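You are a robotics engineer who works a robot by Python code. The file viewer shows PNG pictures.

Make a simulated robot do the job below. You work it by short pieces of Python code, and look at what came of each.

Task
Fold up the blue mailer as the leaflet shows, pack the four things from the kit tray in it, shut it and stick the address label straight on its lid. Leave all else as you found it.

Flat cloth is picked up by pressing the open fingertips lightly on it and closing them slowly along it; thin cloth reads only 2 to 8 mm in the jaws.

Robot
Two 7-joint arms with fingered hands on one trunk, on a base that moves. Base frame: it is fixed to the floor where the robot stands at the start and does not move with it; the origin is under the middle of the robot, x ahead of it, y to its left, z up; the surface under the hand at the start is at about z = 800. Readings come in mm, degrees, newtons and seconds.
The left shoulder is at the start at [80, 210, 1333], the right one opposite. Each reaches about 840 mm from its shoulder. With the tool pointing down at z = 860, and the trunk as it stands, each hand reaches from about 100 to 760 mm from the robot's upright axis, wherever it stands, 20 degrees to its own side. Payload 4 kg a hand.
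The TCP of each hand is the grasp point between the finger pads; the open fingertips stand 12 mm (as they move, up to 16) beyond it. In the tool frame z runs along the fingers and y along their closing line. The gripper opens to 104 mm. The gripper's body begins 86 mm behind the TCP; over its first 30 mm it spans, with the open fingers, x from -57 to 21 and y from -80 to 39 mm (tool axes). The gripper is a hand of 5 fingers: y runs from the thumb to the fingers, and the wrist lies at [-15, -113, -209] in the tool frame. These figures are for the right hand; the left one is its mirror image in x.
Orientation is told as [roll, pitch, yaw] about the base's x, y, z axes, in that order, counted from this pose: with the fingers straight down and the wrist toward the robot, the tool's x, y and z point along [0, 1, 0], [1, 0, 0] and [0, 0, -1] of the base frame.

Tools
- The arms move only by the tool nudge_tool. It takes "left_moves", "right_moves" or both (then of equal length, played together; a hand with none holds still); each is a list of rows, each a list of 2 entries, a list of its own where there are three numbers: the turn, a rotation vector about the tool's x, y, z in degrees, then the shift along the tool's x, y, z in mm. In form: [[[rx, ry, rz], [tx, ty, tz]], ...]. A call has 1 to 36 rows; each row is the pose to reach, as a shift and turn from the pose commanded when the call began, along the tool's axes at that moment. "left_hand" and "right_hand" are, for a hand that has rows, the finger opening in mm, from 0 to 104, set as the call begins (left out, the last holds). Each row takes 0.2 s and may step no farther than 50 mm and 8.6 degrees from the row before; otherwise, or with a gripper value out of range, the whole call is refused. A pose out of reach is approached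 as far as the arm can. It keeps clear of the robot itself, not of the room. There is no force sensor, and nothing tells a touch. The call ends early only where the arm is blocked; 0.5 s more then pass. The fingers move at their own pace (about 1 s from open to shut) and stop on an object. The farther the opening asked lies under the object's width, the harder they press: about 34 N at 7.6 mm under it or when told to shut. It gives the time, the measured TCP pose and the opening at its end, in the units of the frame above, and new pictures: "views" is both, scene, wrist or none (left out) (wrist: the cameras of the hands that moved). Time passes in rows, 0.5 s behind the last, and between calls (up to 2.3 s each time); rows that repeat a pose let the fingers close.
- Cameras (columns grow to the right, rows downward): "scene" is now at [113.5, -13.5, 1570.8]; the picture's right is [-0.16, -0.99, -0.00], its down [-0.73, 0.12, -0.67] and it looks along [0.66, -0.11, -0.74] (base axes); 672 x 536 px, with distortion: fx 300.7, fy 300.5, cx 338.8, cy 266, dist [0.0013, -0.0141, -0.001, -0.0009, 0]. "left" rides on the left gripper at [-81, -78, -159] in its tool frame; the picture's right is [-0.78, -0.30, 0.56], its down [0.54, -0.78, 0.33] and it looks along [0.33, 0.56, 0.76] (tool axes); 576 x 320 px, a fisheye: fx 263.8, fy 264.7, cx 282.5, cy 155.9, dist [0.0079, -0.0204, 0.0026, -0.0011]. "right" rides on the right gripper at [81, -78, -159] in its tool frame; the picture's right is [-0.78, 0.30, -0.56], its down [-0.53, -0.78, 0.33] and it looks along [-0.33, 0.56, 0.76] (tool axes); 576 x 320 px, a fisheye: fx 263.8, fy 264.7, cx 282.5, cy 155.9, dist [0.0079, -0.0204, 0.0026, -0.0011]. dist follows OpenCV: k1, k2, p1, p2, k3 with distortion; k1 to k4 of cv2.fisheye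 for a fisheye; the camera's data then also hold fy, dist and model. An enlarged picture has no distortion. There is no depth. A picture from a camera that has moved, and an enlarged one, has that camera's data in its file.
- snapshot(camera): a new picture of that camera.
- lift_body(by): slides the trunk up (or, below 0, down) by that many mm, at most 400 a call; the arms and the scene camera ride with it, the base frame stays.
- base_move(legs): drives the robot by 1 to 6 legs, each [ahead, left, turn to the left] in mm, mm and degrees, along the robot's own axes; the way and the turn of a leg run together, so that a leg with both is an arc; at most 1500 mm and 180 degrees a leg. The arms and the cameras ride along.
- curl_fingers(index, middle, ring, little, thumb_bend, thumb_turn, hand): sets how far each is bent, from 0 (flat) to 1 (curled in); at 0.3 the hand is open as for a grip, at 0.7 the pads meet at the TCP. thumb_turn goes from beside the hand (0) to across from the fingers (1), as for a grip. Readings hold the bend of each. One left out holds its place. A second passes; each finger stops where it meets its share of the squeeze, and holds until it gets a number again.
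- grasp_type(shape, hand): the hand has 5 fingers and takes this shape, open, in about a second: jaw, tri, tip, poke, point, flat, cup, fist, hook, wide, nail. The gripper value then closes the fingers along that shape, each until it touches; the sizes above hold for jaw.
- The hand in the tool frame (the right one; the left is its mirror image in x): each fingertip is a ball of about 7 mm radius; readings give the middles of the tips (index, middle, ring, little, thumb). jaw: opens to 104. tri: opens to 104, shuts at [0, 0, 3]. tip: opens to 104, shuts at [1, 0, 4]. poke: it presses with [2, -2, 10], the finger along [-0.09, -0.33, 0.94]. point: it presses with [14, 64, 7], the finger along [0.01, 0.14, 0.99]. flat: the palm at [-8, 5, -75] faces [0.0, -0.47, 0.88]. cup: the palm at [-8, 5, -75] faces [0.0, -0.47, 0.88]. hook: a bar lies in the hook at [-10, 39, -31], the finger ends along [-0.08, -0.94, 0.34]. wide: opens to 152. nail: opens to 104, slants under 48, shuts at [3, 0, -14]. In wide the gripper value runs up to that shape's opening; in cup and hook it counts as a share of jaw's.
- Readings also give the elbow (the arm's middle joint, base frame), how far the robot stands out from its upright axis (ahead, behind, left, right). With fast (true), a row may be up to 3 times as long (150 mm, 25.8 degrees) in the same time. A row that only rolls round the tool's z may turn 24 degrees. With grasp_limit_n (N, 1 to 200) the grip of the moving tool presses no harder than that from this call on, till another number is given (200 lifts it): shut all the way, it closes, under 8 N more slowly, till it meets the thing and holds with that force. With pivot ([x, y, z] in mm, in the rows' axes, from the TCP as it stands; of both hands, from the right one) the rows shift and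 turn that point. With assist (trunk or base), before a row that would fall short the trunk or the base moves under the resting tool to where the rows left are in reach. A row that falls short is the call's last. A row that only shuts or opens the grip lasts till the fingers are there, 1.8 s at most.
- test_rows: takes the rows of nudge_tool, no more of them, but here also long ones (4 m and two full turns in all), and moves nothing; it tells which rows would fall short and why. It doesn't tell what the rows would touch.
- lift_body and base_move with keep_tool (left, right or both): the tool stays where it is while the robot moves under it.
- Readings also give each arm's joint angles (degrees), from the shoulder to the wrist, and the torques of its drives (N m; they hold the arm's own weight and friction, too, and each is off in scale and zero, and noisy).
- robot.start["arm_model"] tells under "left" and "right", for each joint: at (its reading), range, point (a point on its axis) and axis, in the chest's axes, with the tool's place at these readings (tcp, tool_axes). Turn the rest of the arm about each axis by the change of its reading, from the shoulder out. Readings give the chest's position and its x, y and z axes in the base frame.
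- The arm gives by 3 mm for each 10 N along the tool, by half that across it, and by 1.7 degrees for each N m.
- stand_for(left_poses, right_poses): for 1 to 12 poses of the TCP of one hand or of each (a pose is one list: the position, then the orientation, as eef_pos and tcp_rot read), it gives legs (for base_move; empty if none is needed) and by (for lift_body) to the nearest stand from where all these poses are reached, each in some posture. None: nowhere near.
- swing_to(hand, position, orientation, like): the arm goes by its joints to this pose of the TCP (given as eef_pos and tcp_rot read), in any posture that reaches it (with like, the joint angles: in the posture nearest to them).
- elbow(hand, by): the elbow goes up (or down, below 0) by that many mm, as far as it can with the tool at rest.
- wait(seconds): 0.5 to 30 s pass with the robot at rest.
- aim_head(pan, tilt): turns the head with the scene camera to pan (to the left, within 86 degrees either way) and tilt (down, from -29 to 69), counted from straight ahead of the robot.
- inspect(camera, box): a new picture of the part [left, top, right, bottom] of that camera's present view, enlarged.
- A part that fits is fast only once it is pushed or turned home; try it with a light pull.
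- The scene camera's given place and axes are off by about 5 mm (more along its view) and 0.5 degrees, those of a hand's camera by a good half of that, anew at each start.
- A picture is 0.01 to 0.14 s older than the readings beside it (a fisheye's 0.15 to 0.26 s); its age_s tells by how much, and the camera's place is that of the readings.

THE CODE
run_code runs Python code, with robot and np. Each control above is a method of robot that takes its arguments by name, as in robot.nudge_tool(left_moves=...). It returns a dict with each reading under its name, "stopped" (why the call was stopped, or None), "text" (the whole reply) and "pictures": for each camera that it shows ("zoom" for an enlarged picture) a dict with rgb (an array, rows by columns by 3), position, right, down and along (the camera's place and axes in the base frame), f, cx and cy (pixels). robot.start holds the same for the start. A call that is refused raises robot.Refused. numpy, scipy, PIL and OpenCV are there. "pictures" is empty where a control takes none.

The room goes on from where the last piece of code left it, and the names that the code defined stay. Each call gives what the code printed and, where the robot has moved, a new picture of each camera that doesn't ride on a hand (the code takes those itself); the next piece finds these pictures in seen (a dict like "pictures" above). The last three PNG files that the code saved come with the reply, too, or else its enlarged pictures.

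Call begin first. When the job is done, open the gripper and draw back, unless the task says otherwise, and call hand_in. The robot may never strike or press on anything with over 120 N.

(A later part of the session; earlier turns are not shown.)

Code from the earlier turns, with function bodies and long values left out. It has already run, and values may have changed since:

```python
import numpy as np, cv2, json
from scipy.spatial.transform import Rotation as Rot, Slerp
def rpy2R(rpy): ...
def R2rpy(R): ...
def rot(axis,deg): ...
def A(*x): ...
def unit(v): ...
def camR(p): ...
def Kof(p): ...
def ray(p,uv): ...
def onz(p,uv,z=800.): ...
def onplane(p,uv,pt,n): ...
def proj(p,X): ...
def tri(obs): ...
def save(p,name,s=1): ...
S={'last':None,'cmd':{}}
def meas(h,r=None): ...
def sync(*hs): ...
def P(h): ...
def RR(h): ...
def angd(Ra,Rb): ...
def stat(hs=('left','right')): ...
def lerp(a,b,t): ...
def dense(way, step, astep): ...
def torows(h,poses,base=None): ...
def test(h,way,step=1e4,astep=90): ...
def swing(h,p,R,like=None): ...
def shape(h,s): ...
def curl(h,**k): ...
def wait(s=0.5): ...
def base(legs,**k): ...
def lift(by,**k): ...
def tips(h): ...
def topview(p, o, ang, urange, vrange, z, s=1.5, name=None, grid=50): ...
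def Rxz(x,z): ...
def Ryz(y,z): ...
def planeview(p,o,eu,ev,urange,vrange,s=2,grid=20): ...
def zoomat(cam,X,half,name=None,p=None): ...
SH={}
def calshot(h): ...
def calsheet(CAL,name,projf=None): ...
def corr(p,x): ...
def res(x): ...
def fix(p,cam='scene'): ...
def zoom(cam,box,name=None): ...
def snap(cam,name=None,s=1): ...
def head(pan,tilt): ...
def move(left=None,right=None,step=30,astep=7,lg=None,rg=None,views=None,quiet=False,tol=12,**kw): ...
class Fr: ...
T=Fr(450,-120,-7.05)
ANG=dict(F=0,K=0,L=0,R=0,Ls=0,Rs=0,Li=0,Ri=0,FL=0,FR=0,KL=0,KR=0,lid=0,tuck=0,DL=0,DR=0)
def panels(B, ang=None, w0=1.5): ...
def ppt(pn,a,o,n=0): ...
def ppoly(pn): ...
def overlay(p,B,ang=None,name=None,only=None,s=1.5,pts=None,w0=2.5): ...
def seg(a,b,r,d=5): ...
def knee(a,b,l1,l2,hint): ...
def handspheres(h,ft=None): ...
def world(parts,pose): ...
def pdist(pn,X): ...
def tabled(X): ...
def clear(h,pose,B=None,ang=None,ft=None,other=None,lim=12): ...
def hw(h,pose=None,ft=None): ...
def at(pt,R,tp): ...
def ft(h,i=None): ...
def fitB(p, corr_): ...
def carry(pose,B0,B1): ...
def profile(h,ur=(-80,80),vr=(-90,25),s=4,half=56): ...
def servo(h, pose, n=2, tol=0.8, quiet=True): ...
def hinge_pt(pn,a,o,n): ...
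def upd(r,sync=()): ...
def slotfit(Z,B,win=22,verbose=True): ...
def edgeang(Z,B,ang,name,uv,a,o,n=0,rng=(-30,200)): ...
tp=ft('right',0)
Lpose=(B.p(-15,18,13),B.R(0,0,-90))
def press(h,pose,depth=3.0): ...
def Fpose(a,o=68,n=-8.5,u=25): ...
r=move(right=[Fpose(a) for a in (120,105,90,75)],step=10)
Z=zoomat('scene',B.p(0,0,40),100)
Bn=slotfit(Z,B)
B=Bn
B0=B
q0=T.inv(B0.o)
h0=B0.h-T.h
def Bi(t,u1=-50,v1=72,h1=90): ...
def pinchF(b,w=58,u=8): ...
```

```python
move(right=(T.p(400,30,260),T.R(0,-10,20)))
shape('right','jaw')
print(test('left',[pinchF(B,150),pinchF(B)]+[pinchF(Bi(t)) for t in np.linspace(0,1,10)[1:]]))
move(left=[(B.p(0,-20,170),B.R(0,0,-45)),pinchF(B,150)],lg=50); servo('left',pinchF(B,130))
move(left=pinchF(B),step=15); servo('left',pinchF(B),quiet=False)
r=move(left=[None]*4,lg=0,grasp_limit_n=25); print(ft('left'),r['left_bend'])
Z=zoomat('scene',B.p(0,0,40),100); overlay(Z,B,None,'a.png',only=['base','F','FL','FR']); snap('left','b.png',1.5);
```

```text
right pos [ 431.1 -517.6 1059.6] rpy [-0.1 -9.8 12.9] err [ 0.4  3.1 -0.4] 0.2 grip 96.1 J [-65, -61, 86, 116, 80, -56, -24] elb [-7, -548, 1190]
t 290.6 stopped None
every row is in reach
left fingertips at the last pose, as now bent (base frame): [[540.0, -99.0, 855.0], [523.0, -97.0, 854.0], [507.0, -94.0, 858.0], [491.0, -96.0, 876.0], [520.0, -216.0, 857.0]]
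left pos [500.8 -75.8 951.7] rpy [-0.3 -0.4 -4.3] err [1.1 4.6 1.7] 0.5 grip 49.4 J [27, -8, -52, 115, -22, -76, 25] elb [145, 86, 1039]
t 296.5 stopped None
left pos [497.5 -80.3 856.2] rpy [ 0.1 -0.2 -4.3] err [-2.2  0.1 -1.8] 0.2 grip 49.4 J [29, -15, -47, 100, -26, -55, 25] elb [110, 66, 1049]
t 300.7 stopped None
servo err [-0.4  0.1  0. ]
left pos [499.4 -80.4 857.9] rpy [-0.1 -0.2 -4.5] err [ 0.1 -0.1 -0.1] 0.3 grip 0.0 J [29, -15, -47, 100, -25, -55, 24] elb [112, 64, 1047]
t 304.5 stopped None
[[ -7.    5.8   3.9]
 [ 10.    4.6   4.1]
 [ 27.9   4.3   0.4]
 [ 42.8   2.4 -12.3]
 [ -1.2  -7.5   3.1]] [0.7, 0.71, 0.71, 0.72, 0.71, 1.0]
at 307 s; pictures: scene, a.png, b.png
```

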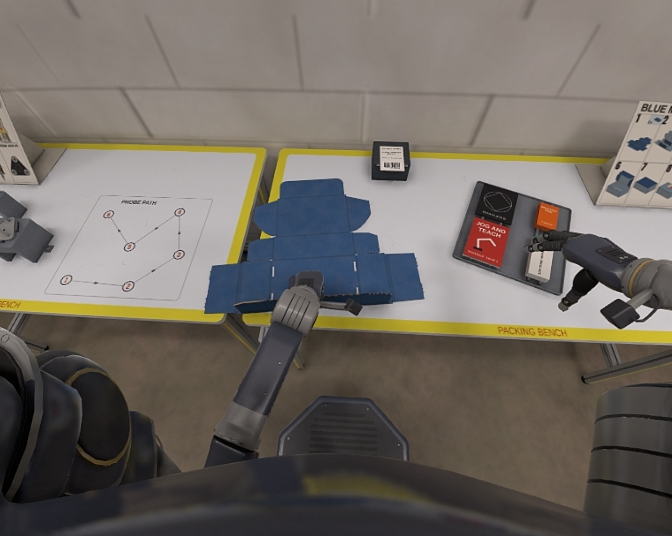

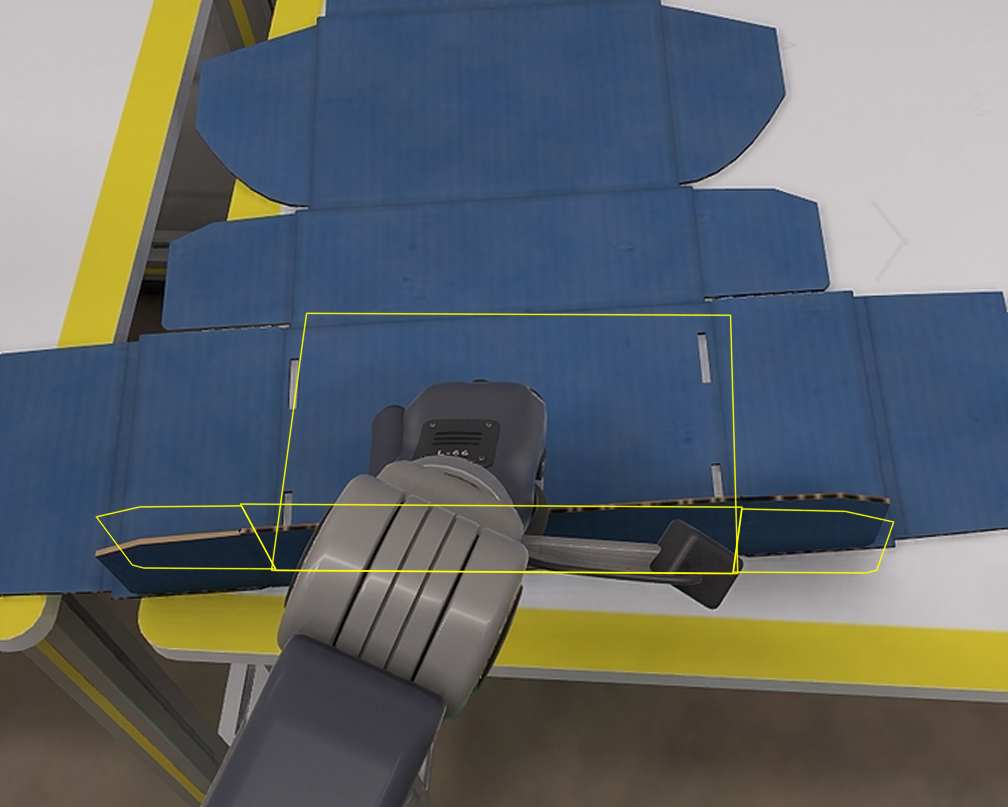

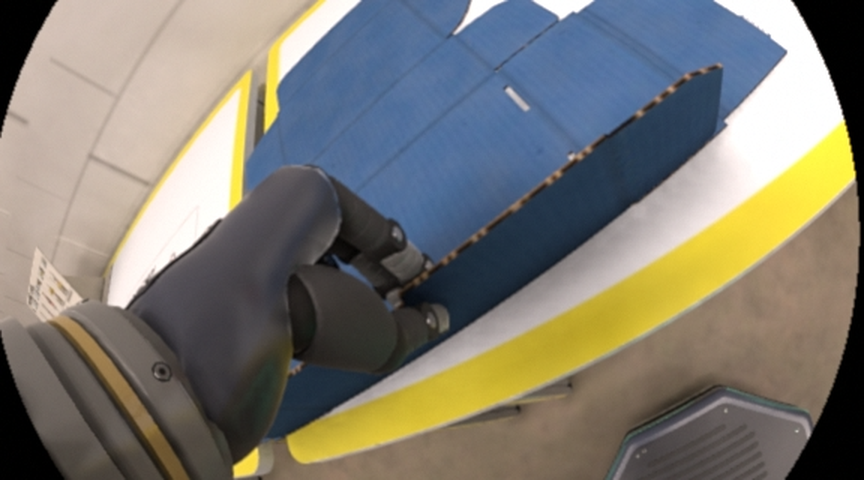

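```python
move(left=[pinchF(Bi(t,h1=87),59) for t in np.linspace(0,0.5,6)[1:]],step=10,astep=2)
B=Bi(0.5,h1=87).sub(0,0,4)
Z=zoomat('scene',B.p(0,50,0),150); overlay(Z,B,None,'a.png'); print(ft('left'))
```

```text
left pos [ 497.  -134.8  859. ] rpy [ 0.4  0.1 37.5] err [ 1.5 -0.6  0. ] 0.5 grip 0.0 J [0, 21, -65, 81, -17, -100, 104] elb [301, 94, 1046]
t 314.2 stopped None
[[ -5.7   5.4   3.6]
 [ 10.8   5.2   4.5]
 [ 27.9   4.3   0.4]
 [ 42.8   2.4 -12.3]
 [  0.   -6.7   3.5]]
at 316 s; pictures: scene, a.png
```

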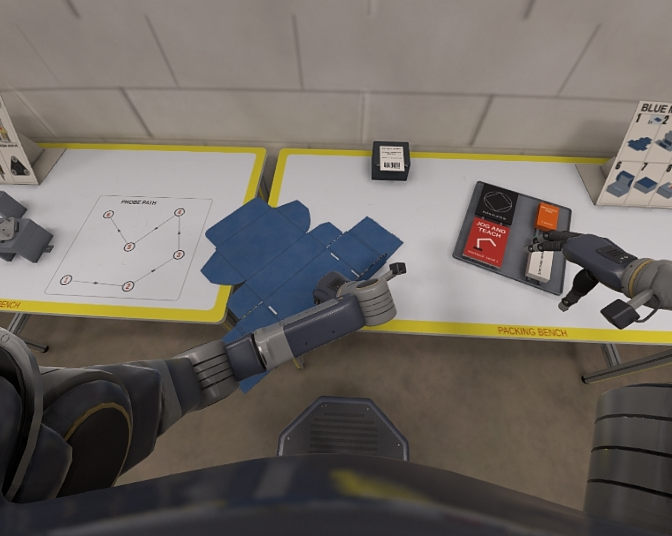

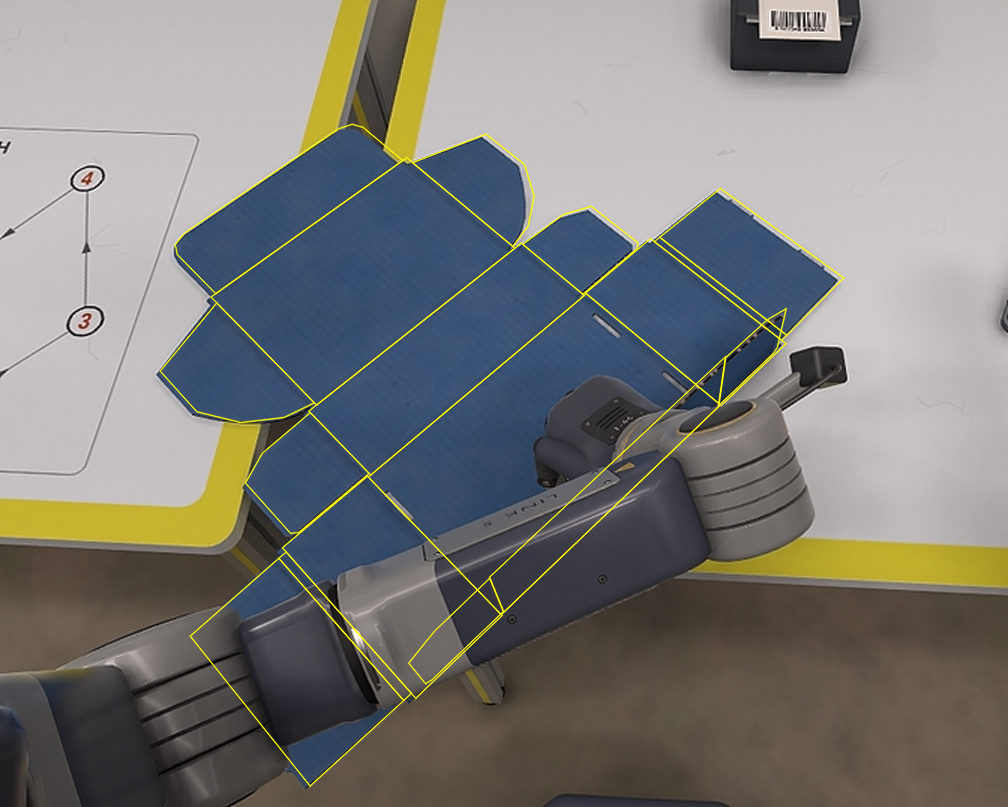

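```python
move(left=[pinchF(Bi(t,h1=87),59) for t in np.linspace(0.5,1,6)[1:]],step=10,astep=2)
B=Bi(1,h1=87).sub(0,0,4)
move(left=[None]*3,lg=50,quiet=True)
move(left=(P('left')+A(0,0,70),None),step=15)
move(left=[(T.p(-80,40,170),T.R(0,0,40)),(T.p(-330,-20,230),T.R(0,-20,-10))])
Z=zoomat('scene',B.p(0,50,0),150); overlay(Z,B,None,'a.png'); Z=zoomat('scene',B.p(0,0,0),80); B=slotfit(Z,B); overlay(Z,B,None,'b.png');
```

```text
left pos [ 524.  -158.8  858.6] rpy [ 0.3  0.3 79.9] err [ 2.5  0.6 -0.4] 0.4 grip 0.0 J [-24, 39, -42, 50, 2, -112, 140] elb [360, 8, 1093]
t 323.0 stopped None
left pos [ 524.5 -160.8  927.1] rpy [ 0.2  0.3 80. ] err [ 3.  -1.4 -1.9] 0.4 grip 49.2 J [-10, 58, -82, 62, 45, -116, 157] elb [448, 29, 1172]
t 327.0 stopped None
left pos [ 473.6  208.6 1025.2] rpy [ -0.4 -19.6 -16.6] err [ 2.9 -1.4 -4.8] 0.6 grip 49.2 J [107, 102, -143, 120, -92, -18, 168] elb [137, 369, 1414]
t 331.8 stopped None
slots 2 res 0.6 shift [-6.3 -0.1] 1.55 Fr(T u=-49.8 v=65.7 h=92.55)
at 335 s; pictures: scene, a.png, b.png
```

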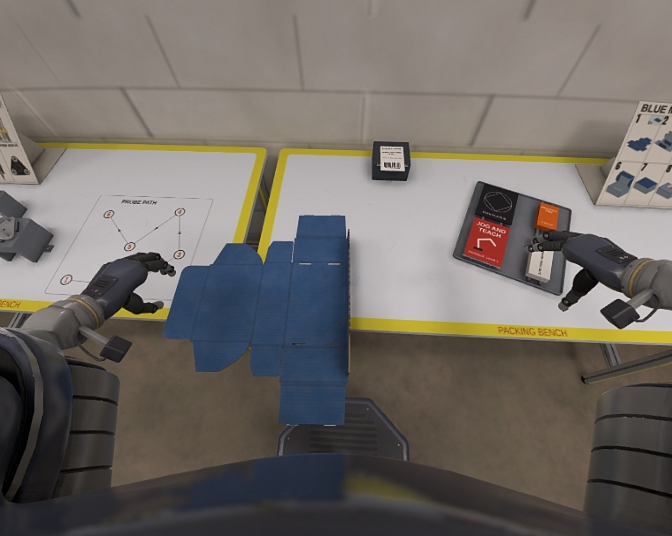

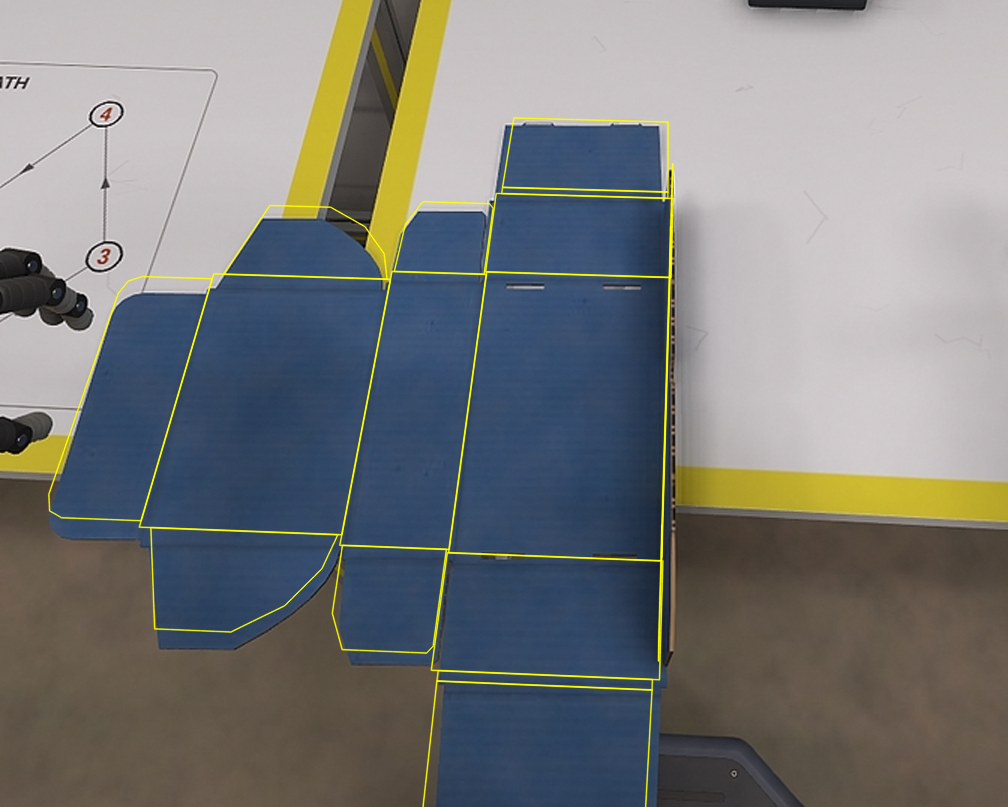

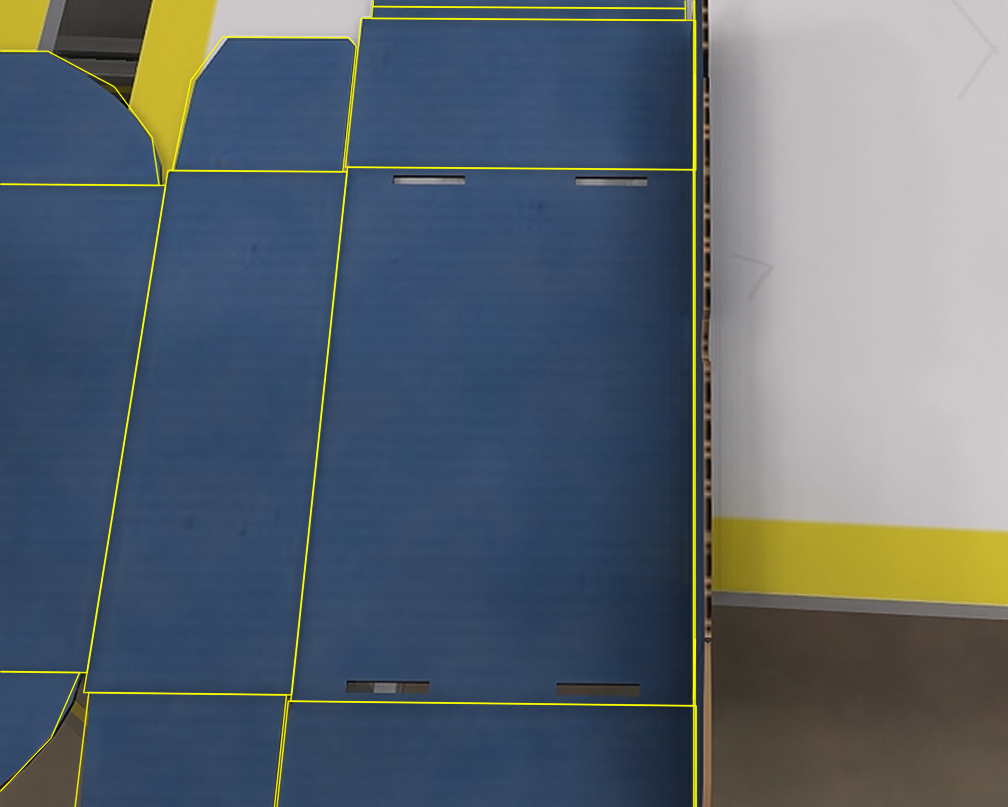

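```python
lib6=r'''
AM=robot.start['arm_model']
def chest(r=None):
    r=r or S['last']; M=np.array(r['chest axes'],float).T; U,_,Vt=np.linalg.svd(M); return np.array(r['chest position'],float),U@Vt
def fk(h,q,ch=None,full=False):
    m=AM[h]; Rm=np.eye(3); t=np.zeros(3); pts=[]; axs=[]
    for i in range(7):
        p=np.array(m['point'][i]); a=unit(m['axis'][i]); pts.append(Rm@p+t); axs.append(Rm@a)
        Ri=Rot.from_rotvec(a*np.radians(q[i]-m['at'][i])).as_matrix(); t=Rm@(p-Ri@p)+t; Rm=Rm@Ri
    c,C=ch or chest(); p=c+C@(Rm@np.array(m['tcp'])+t); R=C@Rm@np.array(m['tool_axes']).T
    if full: return p,R,c+np.array(pts)@C.T,np.array(axs)@C.T
    return p,R
QN={'left':A(10,10,0,90,0,-40,0),'right':A(10,10,0,90,0,-40,0)}
def ik(h,pose,q0,ch=None,wq=0.02,qn=None):
    rg=np.array(AM[h]['range']); lo,hi=rg[:,0]+3,rg[:,1]-3; q=np.clip(np.array(q0,float),lo,hi); ch=ch or chest(); qn=q.copy() if qn is None else qn
    for it in range(60):
        p,R,pts,axs=fk(h,q,ch,True); e=np.r_[pose[0]-p,200*Rot.from_matrix(pose[1]@R.T).as_rotvec()]
        if np.linalg.norm(e)<0.3 and it>3: break
        J=np.vstack([np.cross(axs,p-pts).T,200*axs.T])*np.pi/180
        free=np.ones(7)
        for _ in range(2):
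            Jf=J*free; Ji=Jf.T@np.linalg.inv(Jf@Jf.T+0.05*np.eye(6)); dq=Ji@e+(np.eye(7)-Ji@Jf)@((qn-q)*wq*free)
            free=free*~(((q<=lo)&(dq<0))|((q>=hi)&(dq>0)))
        dq*=min(1,15/max(np.abs(dq).max(),1e-9)); q=np.clip(q+dq,lo,hi)
    return q,float(np.linalg.norm(e))
def postures(h,pose,ch=None,n=14,seed=0):
    rs=np.random.RandomState(seed); out=[]; rg=np.array(AM[h]['range']); ch=ch or chest()
    for i in range(n):
        q0=A(rs.uniform(-20,60),rs.uniform(0,40),rs.uniform(-50,50),80,rs.uniform(-150,150),rs.choice([-60,60]),rs.uniform(-150,150))
        q,e=ik(h,pose,q0,ch)
        if e<1:
            el=fk(h,q,ch,True)[2][3]; mar=np.minimum(q-rg[:,0],rg[:,1]-q).min()
            out.append((round(float(np.sum(((q-rg.mean(1))/(rg[:,1]-rg[:,0])*2)**4)+(el[2]-ch[0][2]+300)/400),2),q.round().astype(int).tolist(),T.inv(el).round().astype(int).tolist()))
    return sorted(out)
def J(h): return np.array(S['last'][h+'_joint angles'])
def chshift(ahead=0,left=0,up=0):
    c,C=chest(); return c+C@A(ahead,left,up),C
def track(h,poses,q0,ch=None):
    q=np.array(q0,float)
    for ps in poses:
        q,e=ik(h,ps,q,ch); print('  ',q.round().astype(int).tolist(),round(e,1),T.inv(fk(h,q,ch,True)[2][3]).round())
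'''
open('lib6.py','w').write(lib6); exec(lib6)
for h in ('left','right'):
    p_,R_=fk(h,J(h)); print(p_-meas(h)[0],angd(R_,meas(h)[1]))
ANG['F']=87
tpL=A(-13.5,62.8,-0.5); ptL=np.array(SH['point'][1])*A(-1,1,1); jawR=np.array(SH['jaw'][1])
def Kpose(a,o=68,u=-102,n=-9.5):
    pn=panels(B,{'K':a})['K']; ro=np.interp(a,[0,30,135],[0,10,75])
    y=B.d(0,-np.sin(np.radians(ro)),np.cos(np.radians(ro))); z=unit(B.d(1,0,0)+0.14*pn[3])
    return at(ppt(pn,u,o,n),Ryz(y,z),tpL)
Rhold=(B.p(-25,-72,13),B.R(0,3,0))
for a in (0,20,45,70,90,110,125,135):
    print(a,clear('left',Kpose(a),B,{'K':a},ptL,other=hw('right',Rhold,jawR)),'|',clear('right',Rhold,B,{'K':a},jawR))
ch=chshift(-130,0,-230)
ps=postures('left',Kpose(0),ch); print(*ps[:4],sep='\n')
track('left',[Kpose(a) for a in (0,45,90,135)],ps[0][1],ch)
ps=postures('right',Rhold,ch); print(*ps[:4],sep='\n')
```

```text
[-0.1  1.  -0.7] 0.1312638421833559
[-0.  -1.6  0.2] 0.17673149167332372
0 index/K:1 index/KL:2 index/lid:9 index/DL:12 | index/base:-4 middle/base:-4 index/table:-1 middle/table:-1 ring/base:0 ring/table:3 thumb/F:3
20 index/K:1 index/KL:2 index/lid:9 index/DL:12 | index/base:-4 middle/base:-4 index/table:-1 middle/table:-1 ring/base:0 ring/table:3 thumb/F:3
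45 index/K:1 index/KL:2 index/lid:9 index/DL:12 | index/base:-4 middle/base:-4 index/table:-1 middle/table:-1 ring/base:0 ring/table:3 thumb/F:3
70 index/K:1 index/KL:2 index/lid:9 index/DL:12 | index/base:-4 middle/base:-4 index/table:-1 middle/table:-1 ring/base:0 ring/table:3 thumb/F:3
90 index/K:1 index/KL:2 index/lid:9 index/DL:12 | index/base:-4 middle/base:-4 index/table:-1 middle/table:-1 ring/base:0 ring/table:3 thumb/F:3
110 index/K:1 index/KL:2 index/lid:9 index/DL:12 | index/base:-4 middle/base:-4 index/table:-1 middle/table:-1 ring/base:0 ring/table:3 thumb/F:3
125 index/K:1 index/KL:2 index/lid:9 index/DL:12 | index/base:-4 middle/base:-4 index/table:-1 middle/table:-1 ring/base:0 ring/table:3 thumb/F:3
135 index/K:1 index/KL:2 index/lid:9 index/DL:12 | wrist/tuck:-21 index/base:-4 middle/base:-4 index/table:-1 middle/table:-1 ring/base:0 little/lid:2
(0.52, [-25, -2, 35, 42, -4, 95, 6], [-174, -432, 4])
(0.52, [-16, -2, 27, 42, -5, 95, 6], [-171, -432, 4])
(0.52, [3, -2, 10, 42, -7, 95, 7], [-168, -431, 4])
(0.52, [18, -2, -4, 42, -8, 95, 7], [-165, -431, 4])
   [-25, -2, 35, 42, -5, 95, 6] 0.0 [-173. -432.    4.]
   [-26, -12, 40, 66, -19, 81, 5] 0.0 [-194. -479.   13.]
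   [-29, -21, 44, 90, -37, 64, 4] 0.0 [-220. -517.   29.]
   [-38, -29, 45, 110, -61, 43, 8] 0.0 [-259. -538.   48.]
(0.7, [8, 56, -45, 64, 66, -88, -55], [292, -164, 125])
(0.77, [-4, 50, -21, 64, 49, -97, -61], [240, -182, 98])
(0.8, [-6, 50, -15, 64, 45, -99, -62], [228, -186, 95])
(0.97, [-23, 50, 15, 64, 23, -105, -73], [159, -204, 95])
at 335 s; pictures: none, as the robot has not moved
```

```python
def mind(h,pose,pn,ft_,names,parts=None):
    Wd=world(handspheres(h,ft_),pose); X=np.vstack([v for k,v in Wd.items() if parts is None or k in parts])
    return min((pdist(pn[n],X[:,:3])-X[:,3]).min() for n in names)
jawA=jawR.copy(); jawA[4]=(107,-46,-89)
pnA=panels(B,{'K':133,'lid':3}); best=[]
for nm,f_ in (('jaw',jawR),('aside',jawA)):
  for pit in ((3,) if nm=='jaw' else (0,-5,-10,-15)):
    for yaw in (0,-15,-30,-45):
        for v in (-10,-20,-30,-40):
            R=B.R(0,pit,yaw); ps=at(B.p(-15,v,10),R,f_[1])
            a=mind('right',ps,pnA,f_,['K','lid','tuck','DL','DR']); b=mind('right',ps,pnA,f_,['F','FL'])
            best.append((round(min(a,b),1),round(a,1),round(b,1),nm,pit,yaw,v))
print(*sorted(best)[::-1][:14],sep='\n')
```

```text
(np.float64(7.0), np.float64(11.6), np.float64(7.0), 'aside', -5, 0, -20)
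(np.float64(6.3), np.float64(15.2), np.float64(6.3), 'aside', 0, 0, -40)
(np.float64(5.7), np.float64(5.7), np.float64(10.4), 'aside', 0, 0, -30)
(np.float64(4.6), np.float64(12.5), np.float64(4.6), 'aside', -5, -15, -20)
(np.float64(4.6), np.float64(4.6), np.float64(10.3), 'aside', -5, 0, -10)
(np.float64(3.7), np.float64(18.5), np.float64(3.7), 'aside', -5, 0, -30)
(np.float64(3.4), np.float64(11.0), np.float64(3.4), 'aside', 0, -15, -40)
(np.float64(3.2), np.float64(3.2), np.float64(3.7), 'aside', -5, -15, -10)
(np.float64(3.0), np.float64(3.0), np.float64(10.0), 'jaw', 3, 0, -40)
(np.float64(2.2), np.float64(8.7), np.float64(2.2), 'aside', -10, 0, -10)
(np.float64(1.4), np.float64(1.4), np.float64(7.3), 'aside', 0, -15, -30)
(np.float64(1.0), np.float64(19.9), np.float64(1.0), 'aside', -5, -15, -30)
(np.float64(0.2), np.float64(25.4), np.float64(0.2), 'aside', -5, 0, -40)
(np.float64(-0.1), np.float64(7.1), np.float64(-0.1), 'aside', -5, -30, -30)
at 335 s; pictures: none, as the robot has not moved
```

```python
base([[-130,0,0]])
shape('left','point'); shape('right','jaw')
up=A(0,0,230)
K0=Kpose(0); preL=(K0[0]+B.d(-140,0,110),K0[1]); Rhold=(B.p(-20,-68,13),B.R(0,3,0)); preR=(Rhold[0]+A(0,0,130),Rhold[1])
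pl=postures('left',(preL[0]+up,preL[1])); pr=postures('right',(preR[0]+up,preR[1])); print(pl[:2],pr[:2])
swing('left',preL[0]+up,preL[1],like=pl[0][1]); swing('right',preR[0]+up,preR[1],like=pr[0][1])
lift(-230)
p=head(8,45)
```

```text
[-27.5, -99.5, -6.8] None
[(0.76, [4, -38, 6, 87, -2, 86, 8], [-155, -600, 310]), (0.76, [20, -37, 4, 87, -13, 88, 17], [-104, -585, 307])] [(1.11, [4, 70, -36, 65, 70, -101, -46], [275, -122, 414]), (1.24, [-5, 65, -18, 65, 53, -109, -50], [226, -133, 391])]
Traceback (most recent call last):
  File "code42", line 7, in <module>
    swing('left',preL[0]+up,preL[1],like=pl[0][1]); swing('right',preR[0]+up,preR[1],like=pr[0][1])
    ~~~~~^^^^^^^^^^^^^^^^^^^^^^^^^^^^^^^^^^^^^^^^^
Refused: it found no way there; nothing moved
at 343 s; pictures: scene
```

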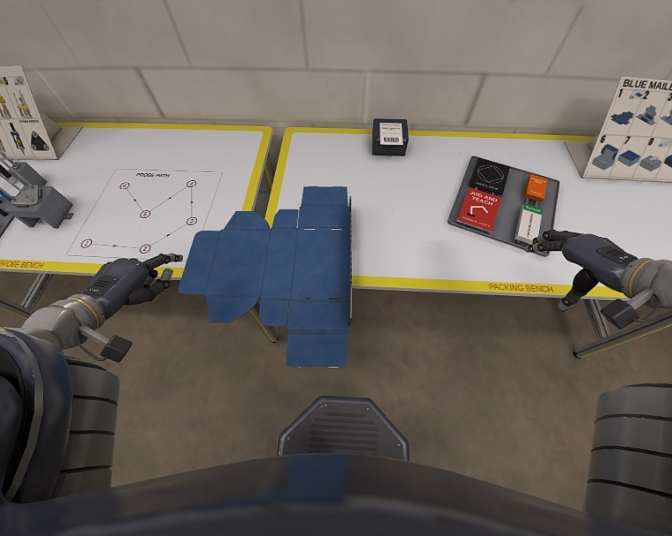

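```python
move(left=(T.p(-330,-20,330),T.R(0,-30,-10)),right=(T.p(330,-20,330),T.R(0,-30,20)))
for h in ('left','right'):
    r=upd(robot.elbow(hand=h,by=-400)); print(r['text'].split('\n')[0:2]); stat([h])
```

```text
left pos [ 472.1  211.4 1128.1] rpy [  0.2 -29.8 -16.8] err [ 1.4  1.4 -1.9] 0.4 grip 95.9 J [100, 101, -118, 115, -67, -7, 157] elb [40, 391, 1401]
right pos [ 391.6 -446.3 1127.1] rpy [  0.  -29.8  12.9] err [ 2.  -1.2 -2.9] 0.2 grip 97.0 J [-74, -45, 95, 120, 71, -50, -20] elb [-76, -504, 1121]
t 347.5 stopped None
['clock: 350.4', 'left_eef_pos: [472.2, 209.4, 1129.1]']
left pos [ 472.2  209.4 1129.1] rpy [  0.2 -29.8 -16.9] err [ 1.5 -0.6 -0.9] 0.4 grip 95.9 J [104, 92, -111, 116, 48, -4, 36] elb [23, 393, 1352]
t 350.4 stopped None
['clock: 352.2', 'left_eef_pos: [472.1, 211.2, 1127.7]']
right pos [ 392.9 -445.5 1128. ] rpy [  0.  -29.8  12.9] err [ 3.3 -0.4 -2. ] 0.2 grip 97.0 J [-99, -17, 135, 120, 59, -77, -35] elb [16, -392, 1043]
t 352.2 stopped None
at 353 s; pictures: scene
```

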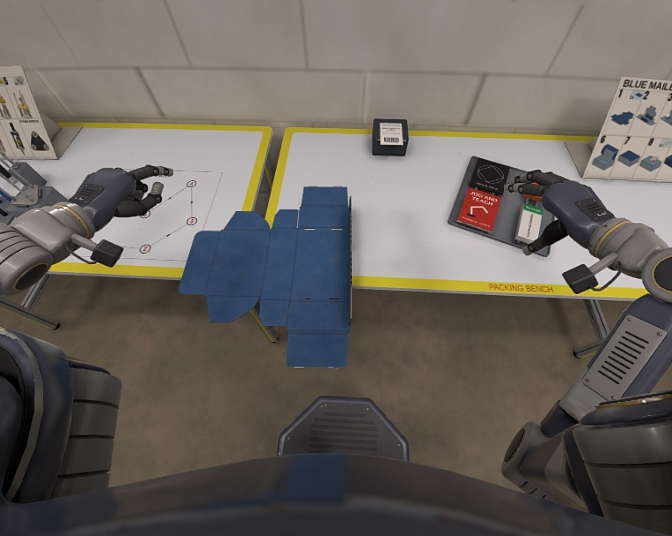

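```python
sync()
def goswing(h,pose,k=0,q=None):
    ps=postures(h,pose) if q is None else [(0,q)]
    for c in ps[k:k+4]:
        try:
            swing(h,pose[0],pose[1],like=c[1]); return True
        except robot.Refused as e: print('refused',c,e)
    return False
goswing('left',(T.p(-300,20,330),T.R(0,-40,-10)))
goswing('right',(T.p(250,20,330),T.R(0,-40,30)))
```

```text
left pos [ 507.6  174.8 1130.1] rpy [  0.3 -40.  -17.1] err [ 0.9 -0.5  0.1] 0.3 grip 95.9 J [-24, 48, 93, 114, 29, -99, -78] elb [258, -29, 1135]
t 361.5 stopped None
right pos [ 438.  -369.8 1130.8] rpy [  0.4 -40.1  22.6] err [-1.2  0.8  0.8] 0.3 grip 97.0 J [28, 8, 1, 116, 61, -73, -48] elb [46, -331, 1034]
t 367.4 stopped None
at 368 s; pictures: scene
```

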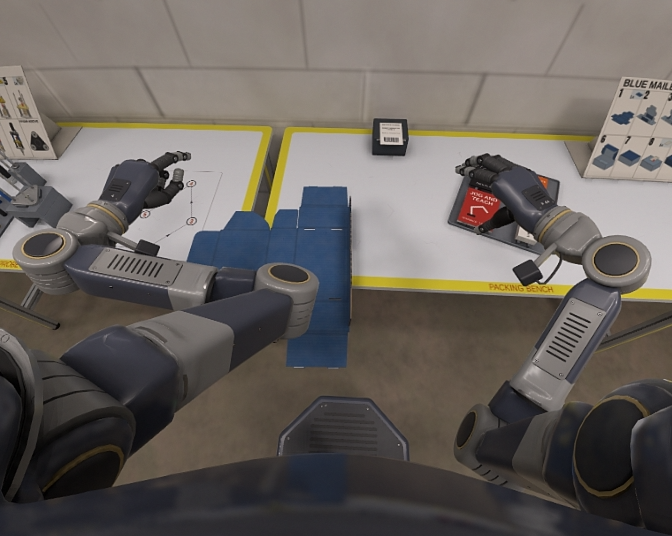

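```python
r=upd(robot.elbow(hand='left',by=-200)); stat(['left']); sync()
print(postures('left',meas('left'))[:3])
print(test('left',[(preL[0]+up,preL[1])],step=1e4,astep=30))
```

```text
left pos [ 507.3  175.6 1129. ] rpy [  0.1 -40.  -17.1] err [ 0.6  0.3 -1. ] 0.1 grip 95.9 J [-6, 15, 53, 114, 51, -77, -52] elb [139, 73, 1040]
t 371.5 stopped None
[(0.24, [28, 10, 15, 113, 55, -69, -47], [-184, -366, 236]), (0.24, [38, 10, 4, 113, 55, -68, -46], [-191, -372, 235]), (0.24, [39, 10, 2, 113, 56, -68, -45], [-192, -373, 235])]
every row is in reach
left fingertips at the last pose, as now bent (base frame): [[292.0, 87.0, 1132.0], [247.0, 115.0, 1056.0], [243.0, 130.0, 1052.0], [239.0, 142.0, 1053.0], [269.0, 85.0, 1097.0]]
at 373 s; pictures: scene
```

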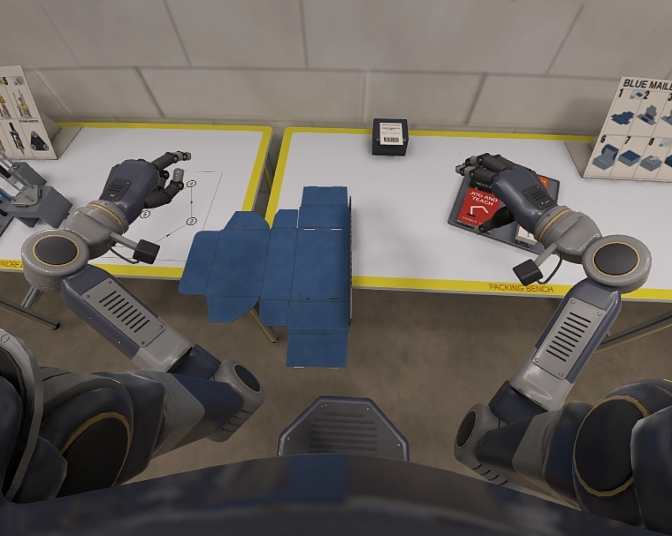

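```python
move(left=[(preL[0]+up+A(0,0,20),preL[1])],right=[(preR[0]+up,preR[1])])
lift(-230); stat()
p=head(8,45)
print(test('left',[(K0[0]+B.d(-140,0,-12),K0[1]),(K0[0]+B.d(0,0,-12),K0[1])]+[Kpose(a) for a in (0,30,60,90,110,130)]))
print(test('right',[Rhold]))
```

```text
left pos [ 299.5  101.8 1092. ] rpy [-179.9  -81.9  175.6] err [-2.4  1.2  2.1] 0.2 grip 95.9 J [68, -40, -3, 93, 139, -99, -134] elb [-26, -79, 1116]
right pos [ 496.6 -145.9 1171.6] rpy [-0.1  3.3 85.7] err [ 0.5 -1.  -1.4] 0.4 grip 97.0 J [-1, 67, -27, 66, 61, -106, -48] elb [294, -354, 1199]
t 378.9 stopped None
[-25.7, -99.4, 1106.6] None
left pos [299.6 104.5 862.3] rpy [-179.7  -81.9  175.3] err [0. 0. 0.] 0.0 grip 95.9 J [68, -40, -3, 92, 138, -100, -134] elb [-24, -81, 886]
right pos [ 496.7 -145.4  943.2] rpy [ 0.   3.1 85.6] err [0. 0. 0.] 0.0 grip 97.0 J [-1, 67, -27, 66, 61, -105, -48] elb [294, -352, 971]
t 382.5 stopped None
every row is in reach
left fingertips at the last pose, as now bent (base frame): [[424.0, -29.0, 859.0], [382.0, 54.0, 864.0], [380.0, 62.0, 878.0], [377.0, 65.0, 890.0], [402.0, 5.0, 847.0]]
every row is in reach
right fingertips at the last pose, as now bent (base frame): [[494.0, -87.0, 805.0], [511.0, -88.0, 804.0], [528.0, -89.0, 808.0], [543.0, -91.0, 827.0], [491.0, -204.0, 813.0]]
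at 385 s; pictures: scene
```

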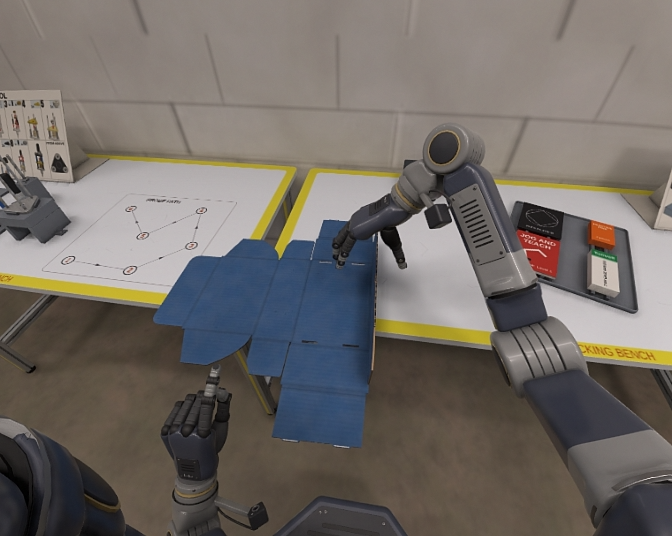

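```python
Z=zoomat('scene',B.p(0,0,0),110); B=slotfit(Z,B)
Rh=B.R(0,3,0); Rhold=at(B.p(-15,-10,10),Rh,jawR[1])
move(right=(Rhold[0]+A(0,0,12),Rh),step=20); servo('right',(Rhold[0]+A(0,0,10),Rh)); print(S['last']['right_joint torques']); press('right',Rhold,9)
K0=Kpose(0)
move(left=[(K0[0]+B.d(-140,0,0)+A(0,0,100),K0[1]),(K0[0]+B.d(-140,0,-14),K0[1])]); servo('left',(K0[0]+B.d(-120,0,-14),K0[1]),quiet=False)
snap('left','b.png',1.5)
move(left=(K0[0]+B.d(-4,0,-14),K0[1]),step=15); print(B.inv(tips('left')[0]),T.inv(tips('left')[0]))
snap('left','c.png',1.5);
```

```text
slots 2 res 0.8 shift [ 0.  -0.9] 0.01 Fr(T u=-48.9 v=65.8 h=92.56)
right pos [ 488.7 -147.4  826.9] rpy [ 0.   3.2 85.7] err [-1.6 -1.4 -2.1] 0.3 grip 97.0 J [2, 52, -30, 68, 56, -96, -56] elb [249, -359, 908]
t 389.8 stopped None
[-0.36, 13.04, 2.77, 4.23, 0.6, 0.36, 0.08]
press right z 14.9 over cmd 6.9 tips [11.1 10.7 14.  33.1 14.2] [-0.12, 7.06, 0.43, 1.27, -0.77, 0.0, -0.03]
left pos [301.9  96.3 717.2] rpy [179.7 -81.8 175.9] err [ 0.  -3.4  1.3] 0.3 grip 95.9 J [66, -20, -5, 49, 136, -116, -153] elb [12, -3, 826]
t 395.0 stopped None
servo err [ 0.7  1.2 -1. ]
left pos [437.2  89.1 715.8] rpy [-179.7  -82.   175.5] err [-0.2  0.1 -0.1] 0.3 grip 95.9 J [97, -3, -76, 37, 165, -100, -171] elb [57, 82, 805]
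t 400.6 stopped None
[-105.8  147.8  -22.9] [-191.9  -46.5  -22.9]
at 401 s; pictures: scene, b.png, c.png
```

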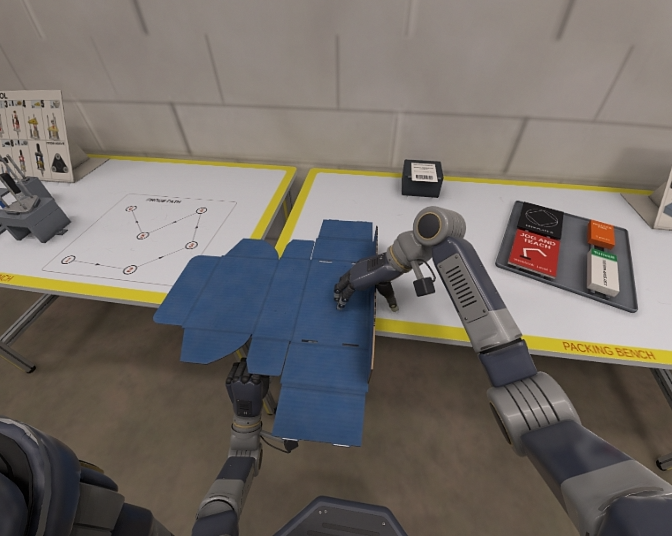

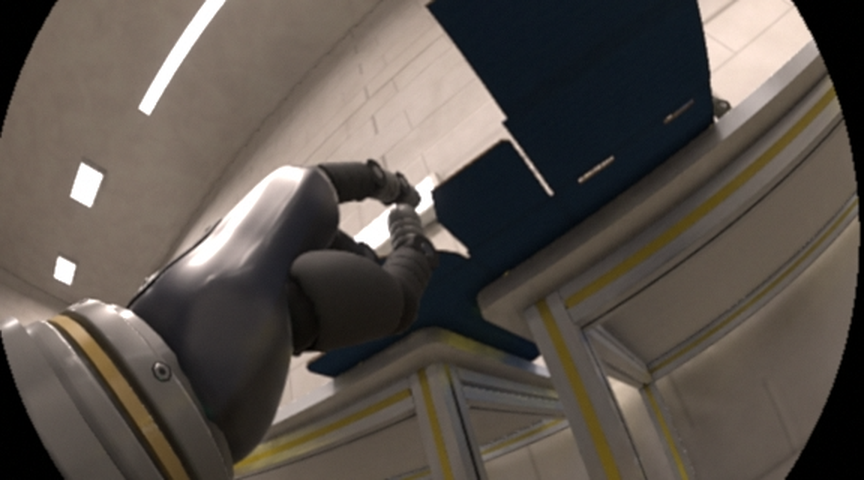

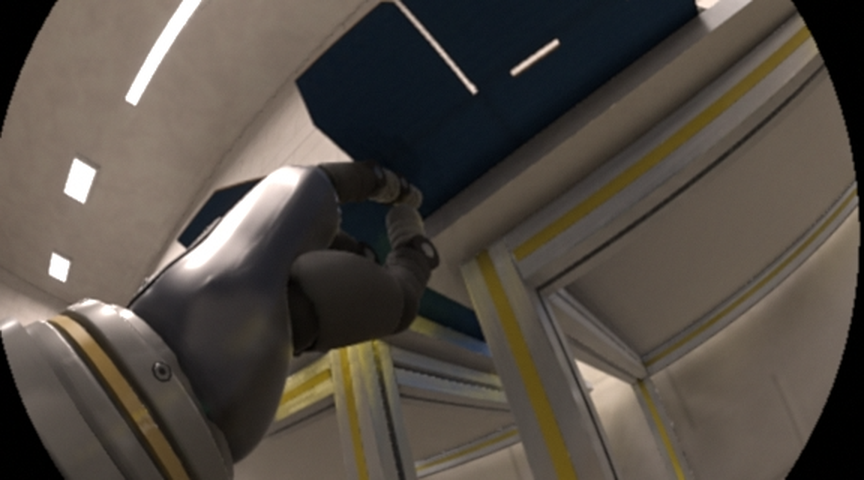

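```python
def Kpose(a,o=68,u=-90,n=-7):
    pn=panels(B,{'K':a})['K']; ro=np.interp(a,[0,30,135],[0,15,80]); u=np.interp(a,[0,30,90],[u,u+5,u+15])
    y=B.d(0,-np.sin(np.radians(ro)),np.cos(np.radians(ro))); z=unit(B.d(1,0,0)+0.22*pn[3])
    return at(ppt(pn,u,o,n),Ryz(y,z),tpL)
for a in (0,20,45,70,90,110,125,135):
    print(a,clear('left',Kpose(a),B,{'K':a},ptL,other=hw('right'),lim=20))
way=[(Kpose(0)[0]-A(0,0,12),Kpose(0)[1])]+[Kpose(a) for a in (0,15,30,45,60)]
t=test('left',way+[Kpose(a) for a in (90,110,130)]); print(t)
```

```text
0 index/K:-2 index/KL:7 index/lid:8 index/DL:12 index/table:17
20 index/K:-2 index/lid:8 index/KL:9 index/DL:12
45 index/K:-2 index/lid:8 index/KL:12 index/DL:14
70 index/K:-2 index/lid:8 index/KL:15 index/DL:17
90 index/K:-2 index/lid:8 index/KL:16 index/DL:19
110 index/K:-2 index/lid:8 index/KL:15 index/DL:19
125 index/K:-2 index/lid:8 index/KL:14 index/DL:19 thumb/K:20
135 index/K:-2 index/lid:8 index/KL:13 thumb/K:18 index/DL:19
left hand would fall short: row 1, 2, 3 (row 1: joint 1, 5, 7 at its end (1 is at the shoulder); short by 20.0 mm and 4.0 degrees; another posture of the arm reaches the last pose; with assist the robot looks for a place from which the rows are in reach)
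left fingertips at the last pose, as now bent (base frame): [[449.0, -31.0, 858.0], [413.0, 53.0, 872.0], [412.0, 61.0, 886.0], [409.0, 63.0, 898.0], [429.0, 5.0, 850.0]]
at 404 s; pictures: scene
```

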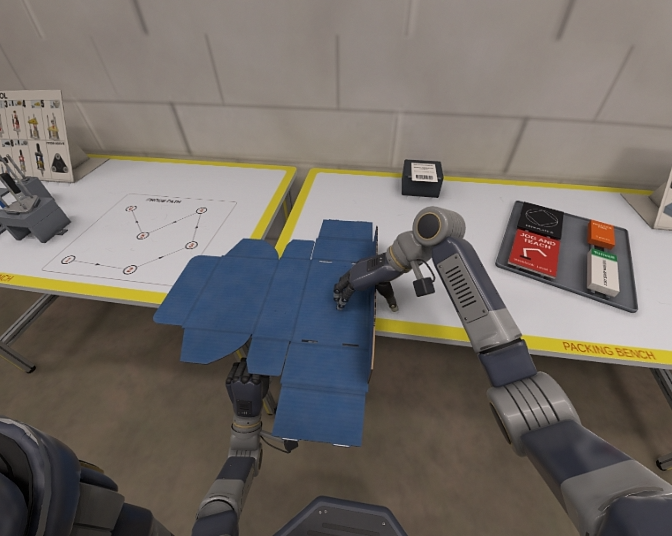

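```python
move(left=[(K0[0]+B.d(-130,0,-14),K0[1]),(K0[0]+B.d(-130,0,100),K0[1]),at(T.p(-400,-150,230),T.R(0,-70,10),tpL)])
tg=at(T.p(-380,-140,200),T.R(0,-95,10),tpL)
ps=[c for c in postures('left',tg,n=24) if c[1][5]>0]; print(ps[:3])
swing('left',tg[0],tg[1],like=ps[0][1])
```

```text
left pos [326.4 309.5 973.8] rpy [ -0.6 -69.9   3.5] err [-2.2  1.7  3. ] 0.2 grip 95.9 J [67, -8, 23, 119, 106, -74, -72] elb [51, 42, 808]
t 407.9 stopped None
[(0.24, [20, -18, 38, 98, -26, 65, 54], [-123, -498, 23]), (0.24, [27, -17, 33, 98, -30, 67, 57], [-114, -485, 20]), (0.24, [32, -16, 30, 98, -32, 67, 58], [-110, -478, 19])]
Traceback (most recent call last):
  File "code49", line 5, in <module>
    swing('left',tg[0],tg[1],like=ps[0][1])
    ~~~~~^^^^^^^^^^^^^^^^^^^^^^^^^^^^^^^^^^
Refused: it found no way there; nothing moved
at 408 s; pictures: scene
```

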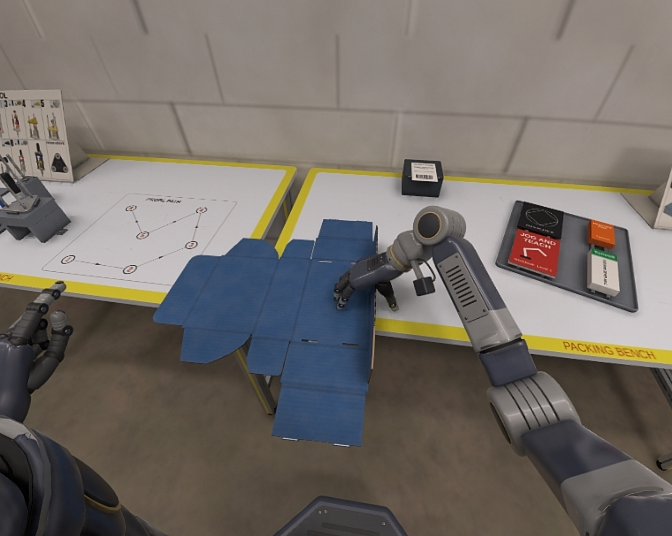

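```python
def jposes(h,qs,dq=8):
    q=J(h); out=[]
    for q1 in qs:
        q1=np.array(q1,float); n=int(np.ceil(np.abs(q1-q).max()/dq))
        out+=[fk(h,q+(q1-q)*k/n) for k in range(1,n+1)]; q=q1
    return out
def pathclear(h,poses,Bx=None,ang=None,lim=25,other=None,ft_=None):
    for i,ps in enumerate(poses):
        s=clear(h,ps,Bx,ang,ft_,lim=lim,other=other)
        if s: print(i,s)
sync('left')
ps=jposes('left',[[30,20,0,110,0,-35,0],[25,0,0,95,0,50,0]])
pathclear('left',ps,B,other=hw('right')); print([T.inv(p_[0]).round() for p_ in ps[::4]])
move(left=ps,step=45,astep=8)
```

```text
23 wrist/DL:16
24 wrist/DL:1
[array([-418., -156.,  157.]), array([-443.,  -81.,  116.]), array([-458.,  -12.,  122.]), array([-443.,   56.,  184.]), array([-419.,   79.,  219.]), array([-390.,   59.,  226.]), array([-347.,    5.,  222.])]
left pos [ 500.3  222.8 1019. ] rpy [ 179.5  -71.6 -161.3] err [ 2.5 -0.6 -2.8] 0.4 grip 95.9 J [24, 0, 1, 95, 0, 51, 0] elb [57, 95, 805]
t 413.4 stopped None
at 413 s; pictures: scene
```

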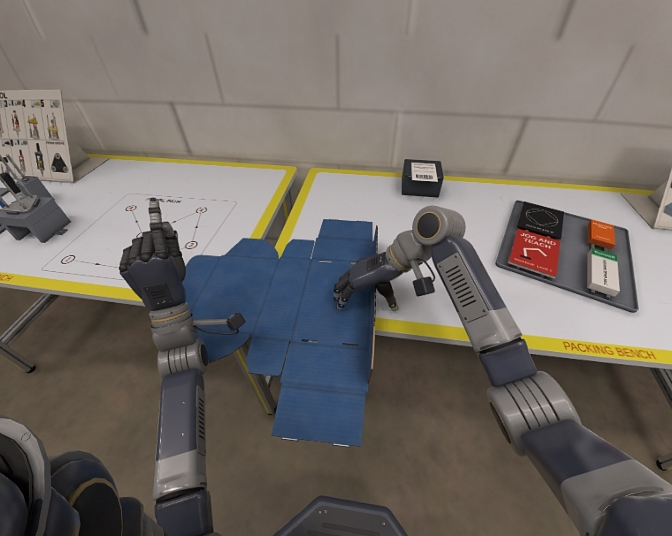

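```python
def safe(h,way,Bx=None,ang=None,lim=8,other=None,ft_=None,skip=0):
    d=dense({h:way if isinstance(way,list) else [way]},15,5)[h]; bad=[(i,s) for i,ps in enumerate(d) if i>=skip and (s:=clear(h,ps,Bx,ang,ft_,lim=lim,other=other))]
    if bad: print('of',len(d),*bad[:12],sep='\n'); raise RuntimeError('path not clear')
    t=test(h,way,astep=30)
    if 'every row' not in t: print(t); raise RuntimeError('path not in reach')
sync('left'); K0=Kpose(0)
way=[(P('left')+T.d(0,-110,25),None),(K0[0]+B.d(-150,0,0)+A(0,0,100),K0[1]),(K0[0]+B.d(-150,0,-14),K0[1])]
safe('left',way,B,skip=2); move(left=way); servo('left',(K0[0]+B.d(-130,0,-14),K0[1]),quiet=False)
way=[(K0[0]-A(0,0,14),K0[1])]; safe('left',way,B,lim=5)
print(test('left',way+[Kpose(a) for a in (0,15,30,45,60,90,110,130)]))
Z=zoomat('scene',B.p(0,0,0),110); Bn=slotfit(Z,B); overlay(Z,Bn,None,'a.png');
```

```text
left pos [306.3  96.9 720.1] rpy [-180.   -77.7  175.4] err [-2.3 -2.3  0.8] 0.2 grip 95.9 J [12, -16, 6, 44, -10, 112, 9] elb [-27, 90, 822]
t 417.4 stopped None
servo err [1.8 2.6 1.8]
every row is in reach
left fingertips at the last pose, as now bent (base frame): [[449.0, -31.0, 857.0], [413.0, 53.0, 870.0], [411.0, 60.0, 884.0], [409.0, 63.0, 897.0], [429.0, 5.0, 848.0]]
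slots found 1 [[117.2  43.1]]
at 419 s; pictures: scene, a.png
```

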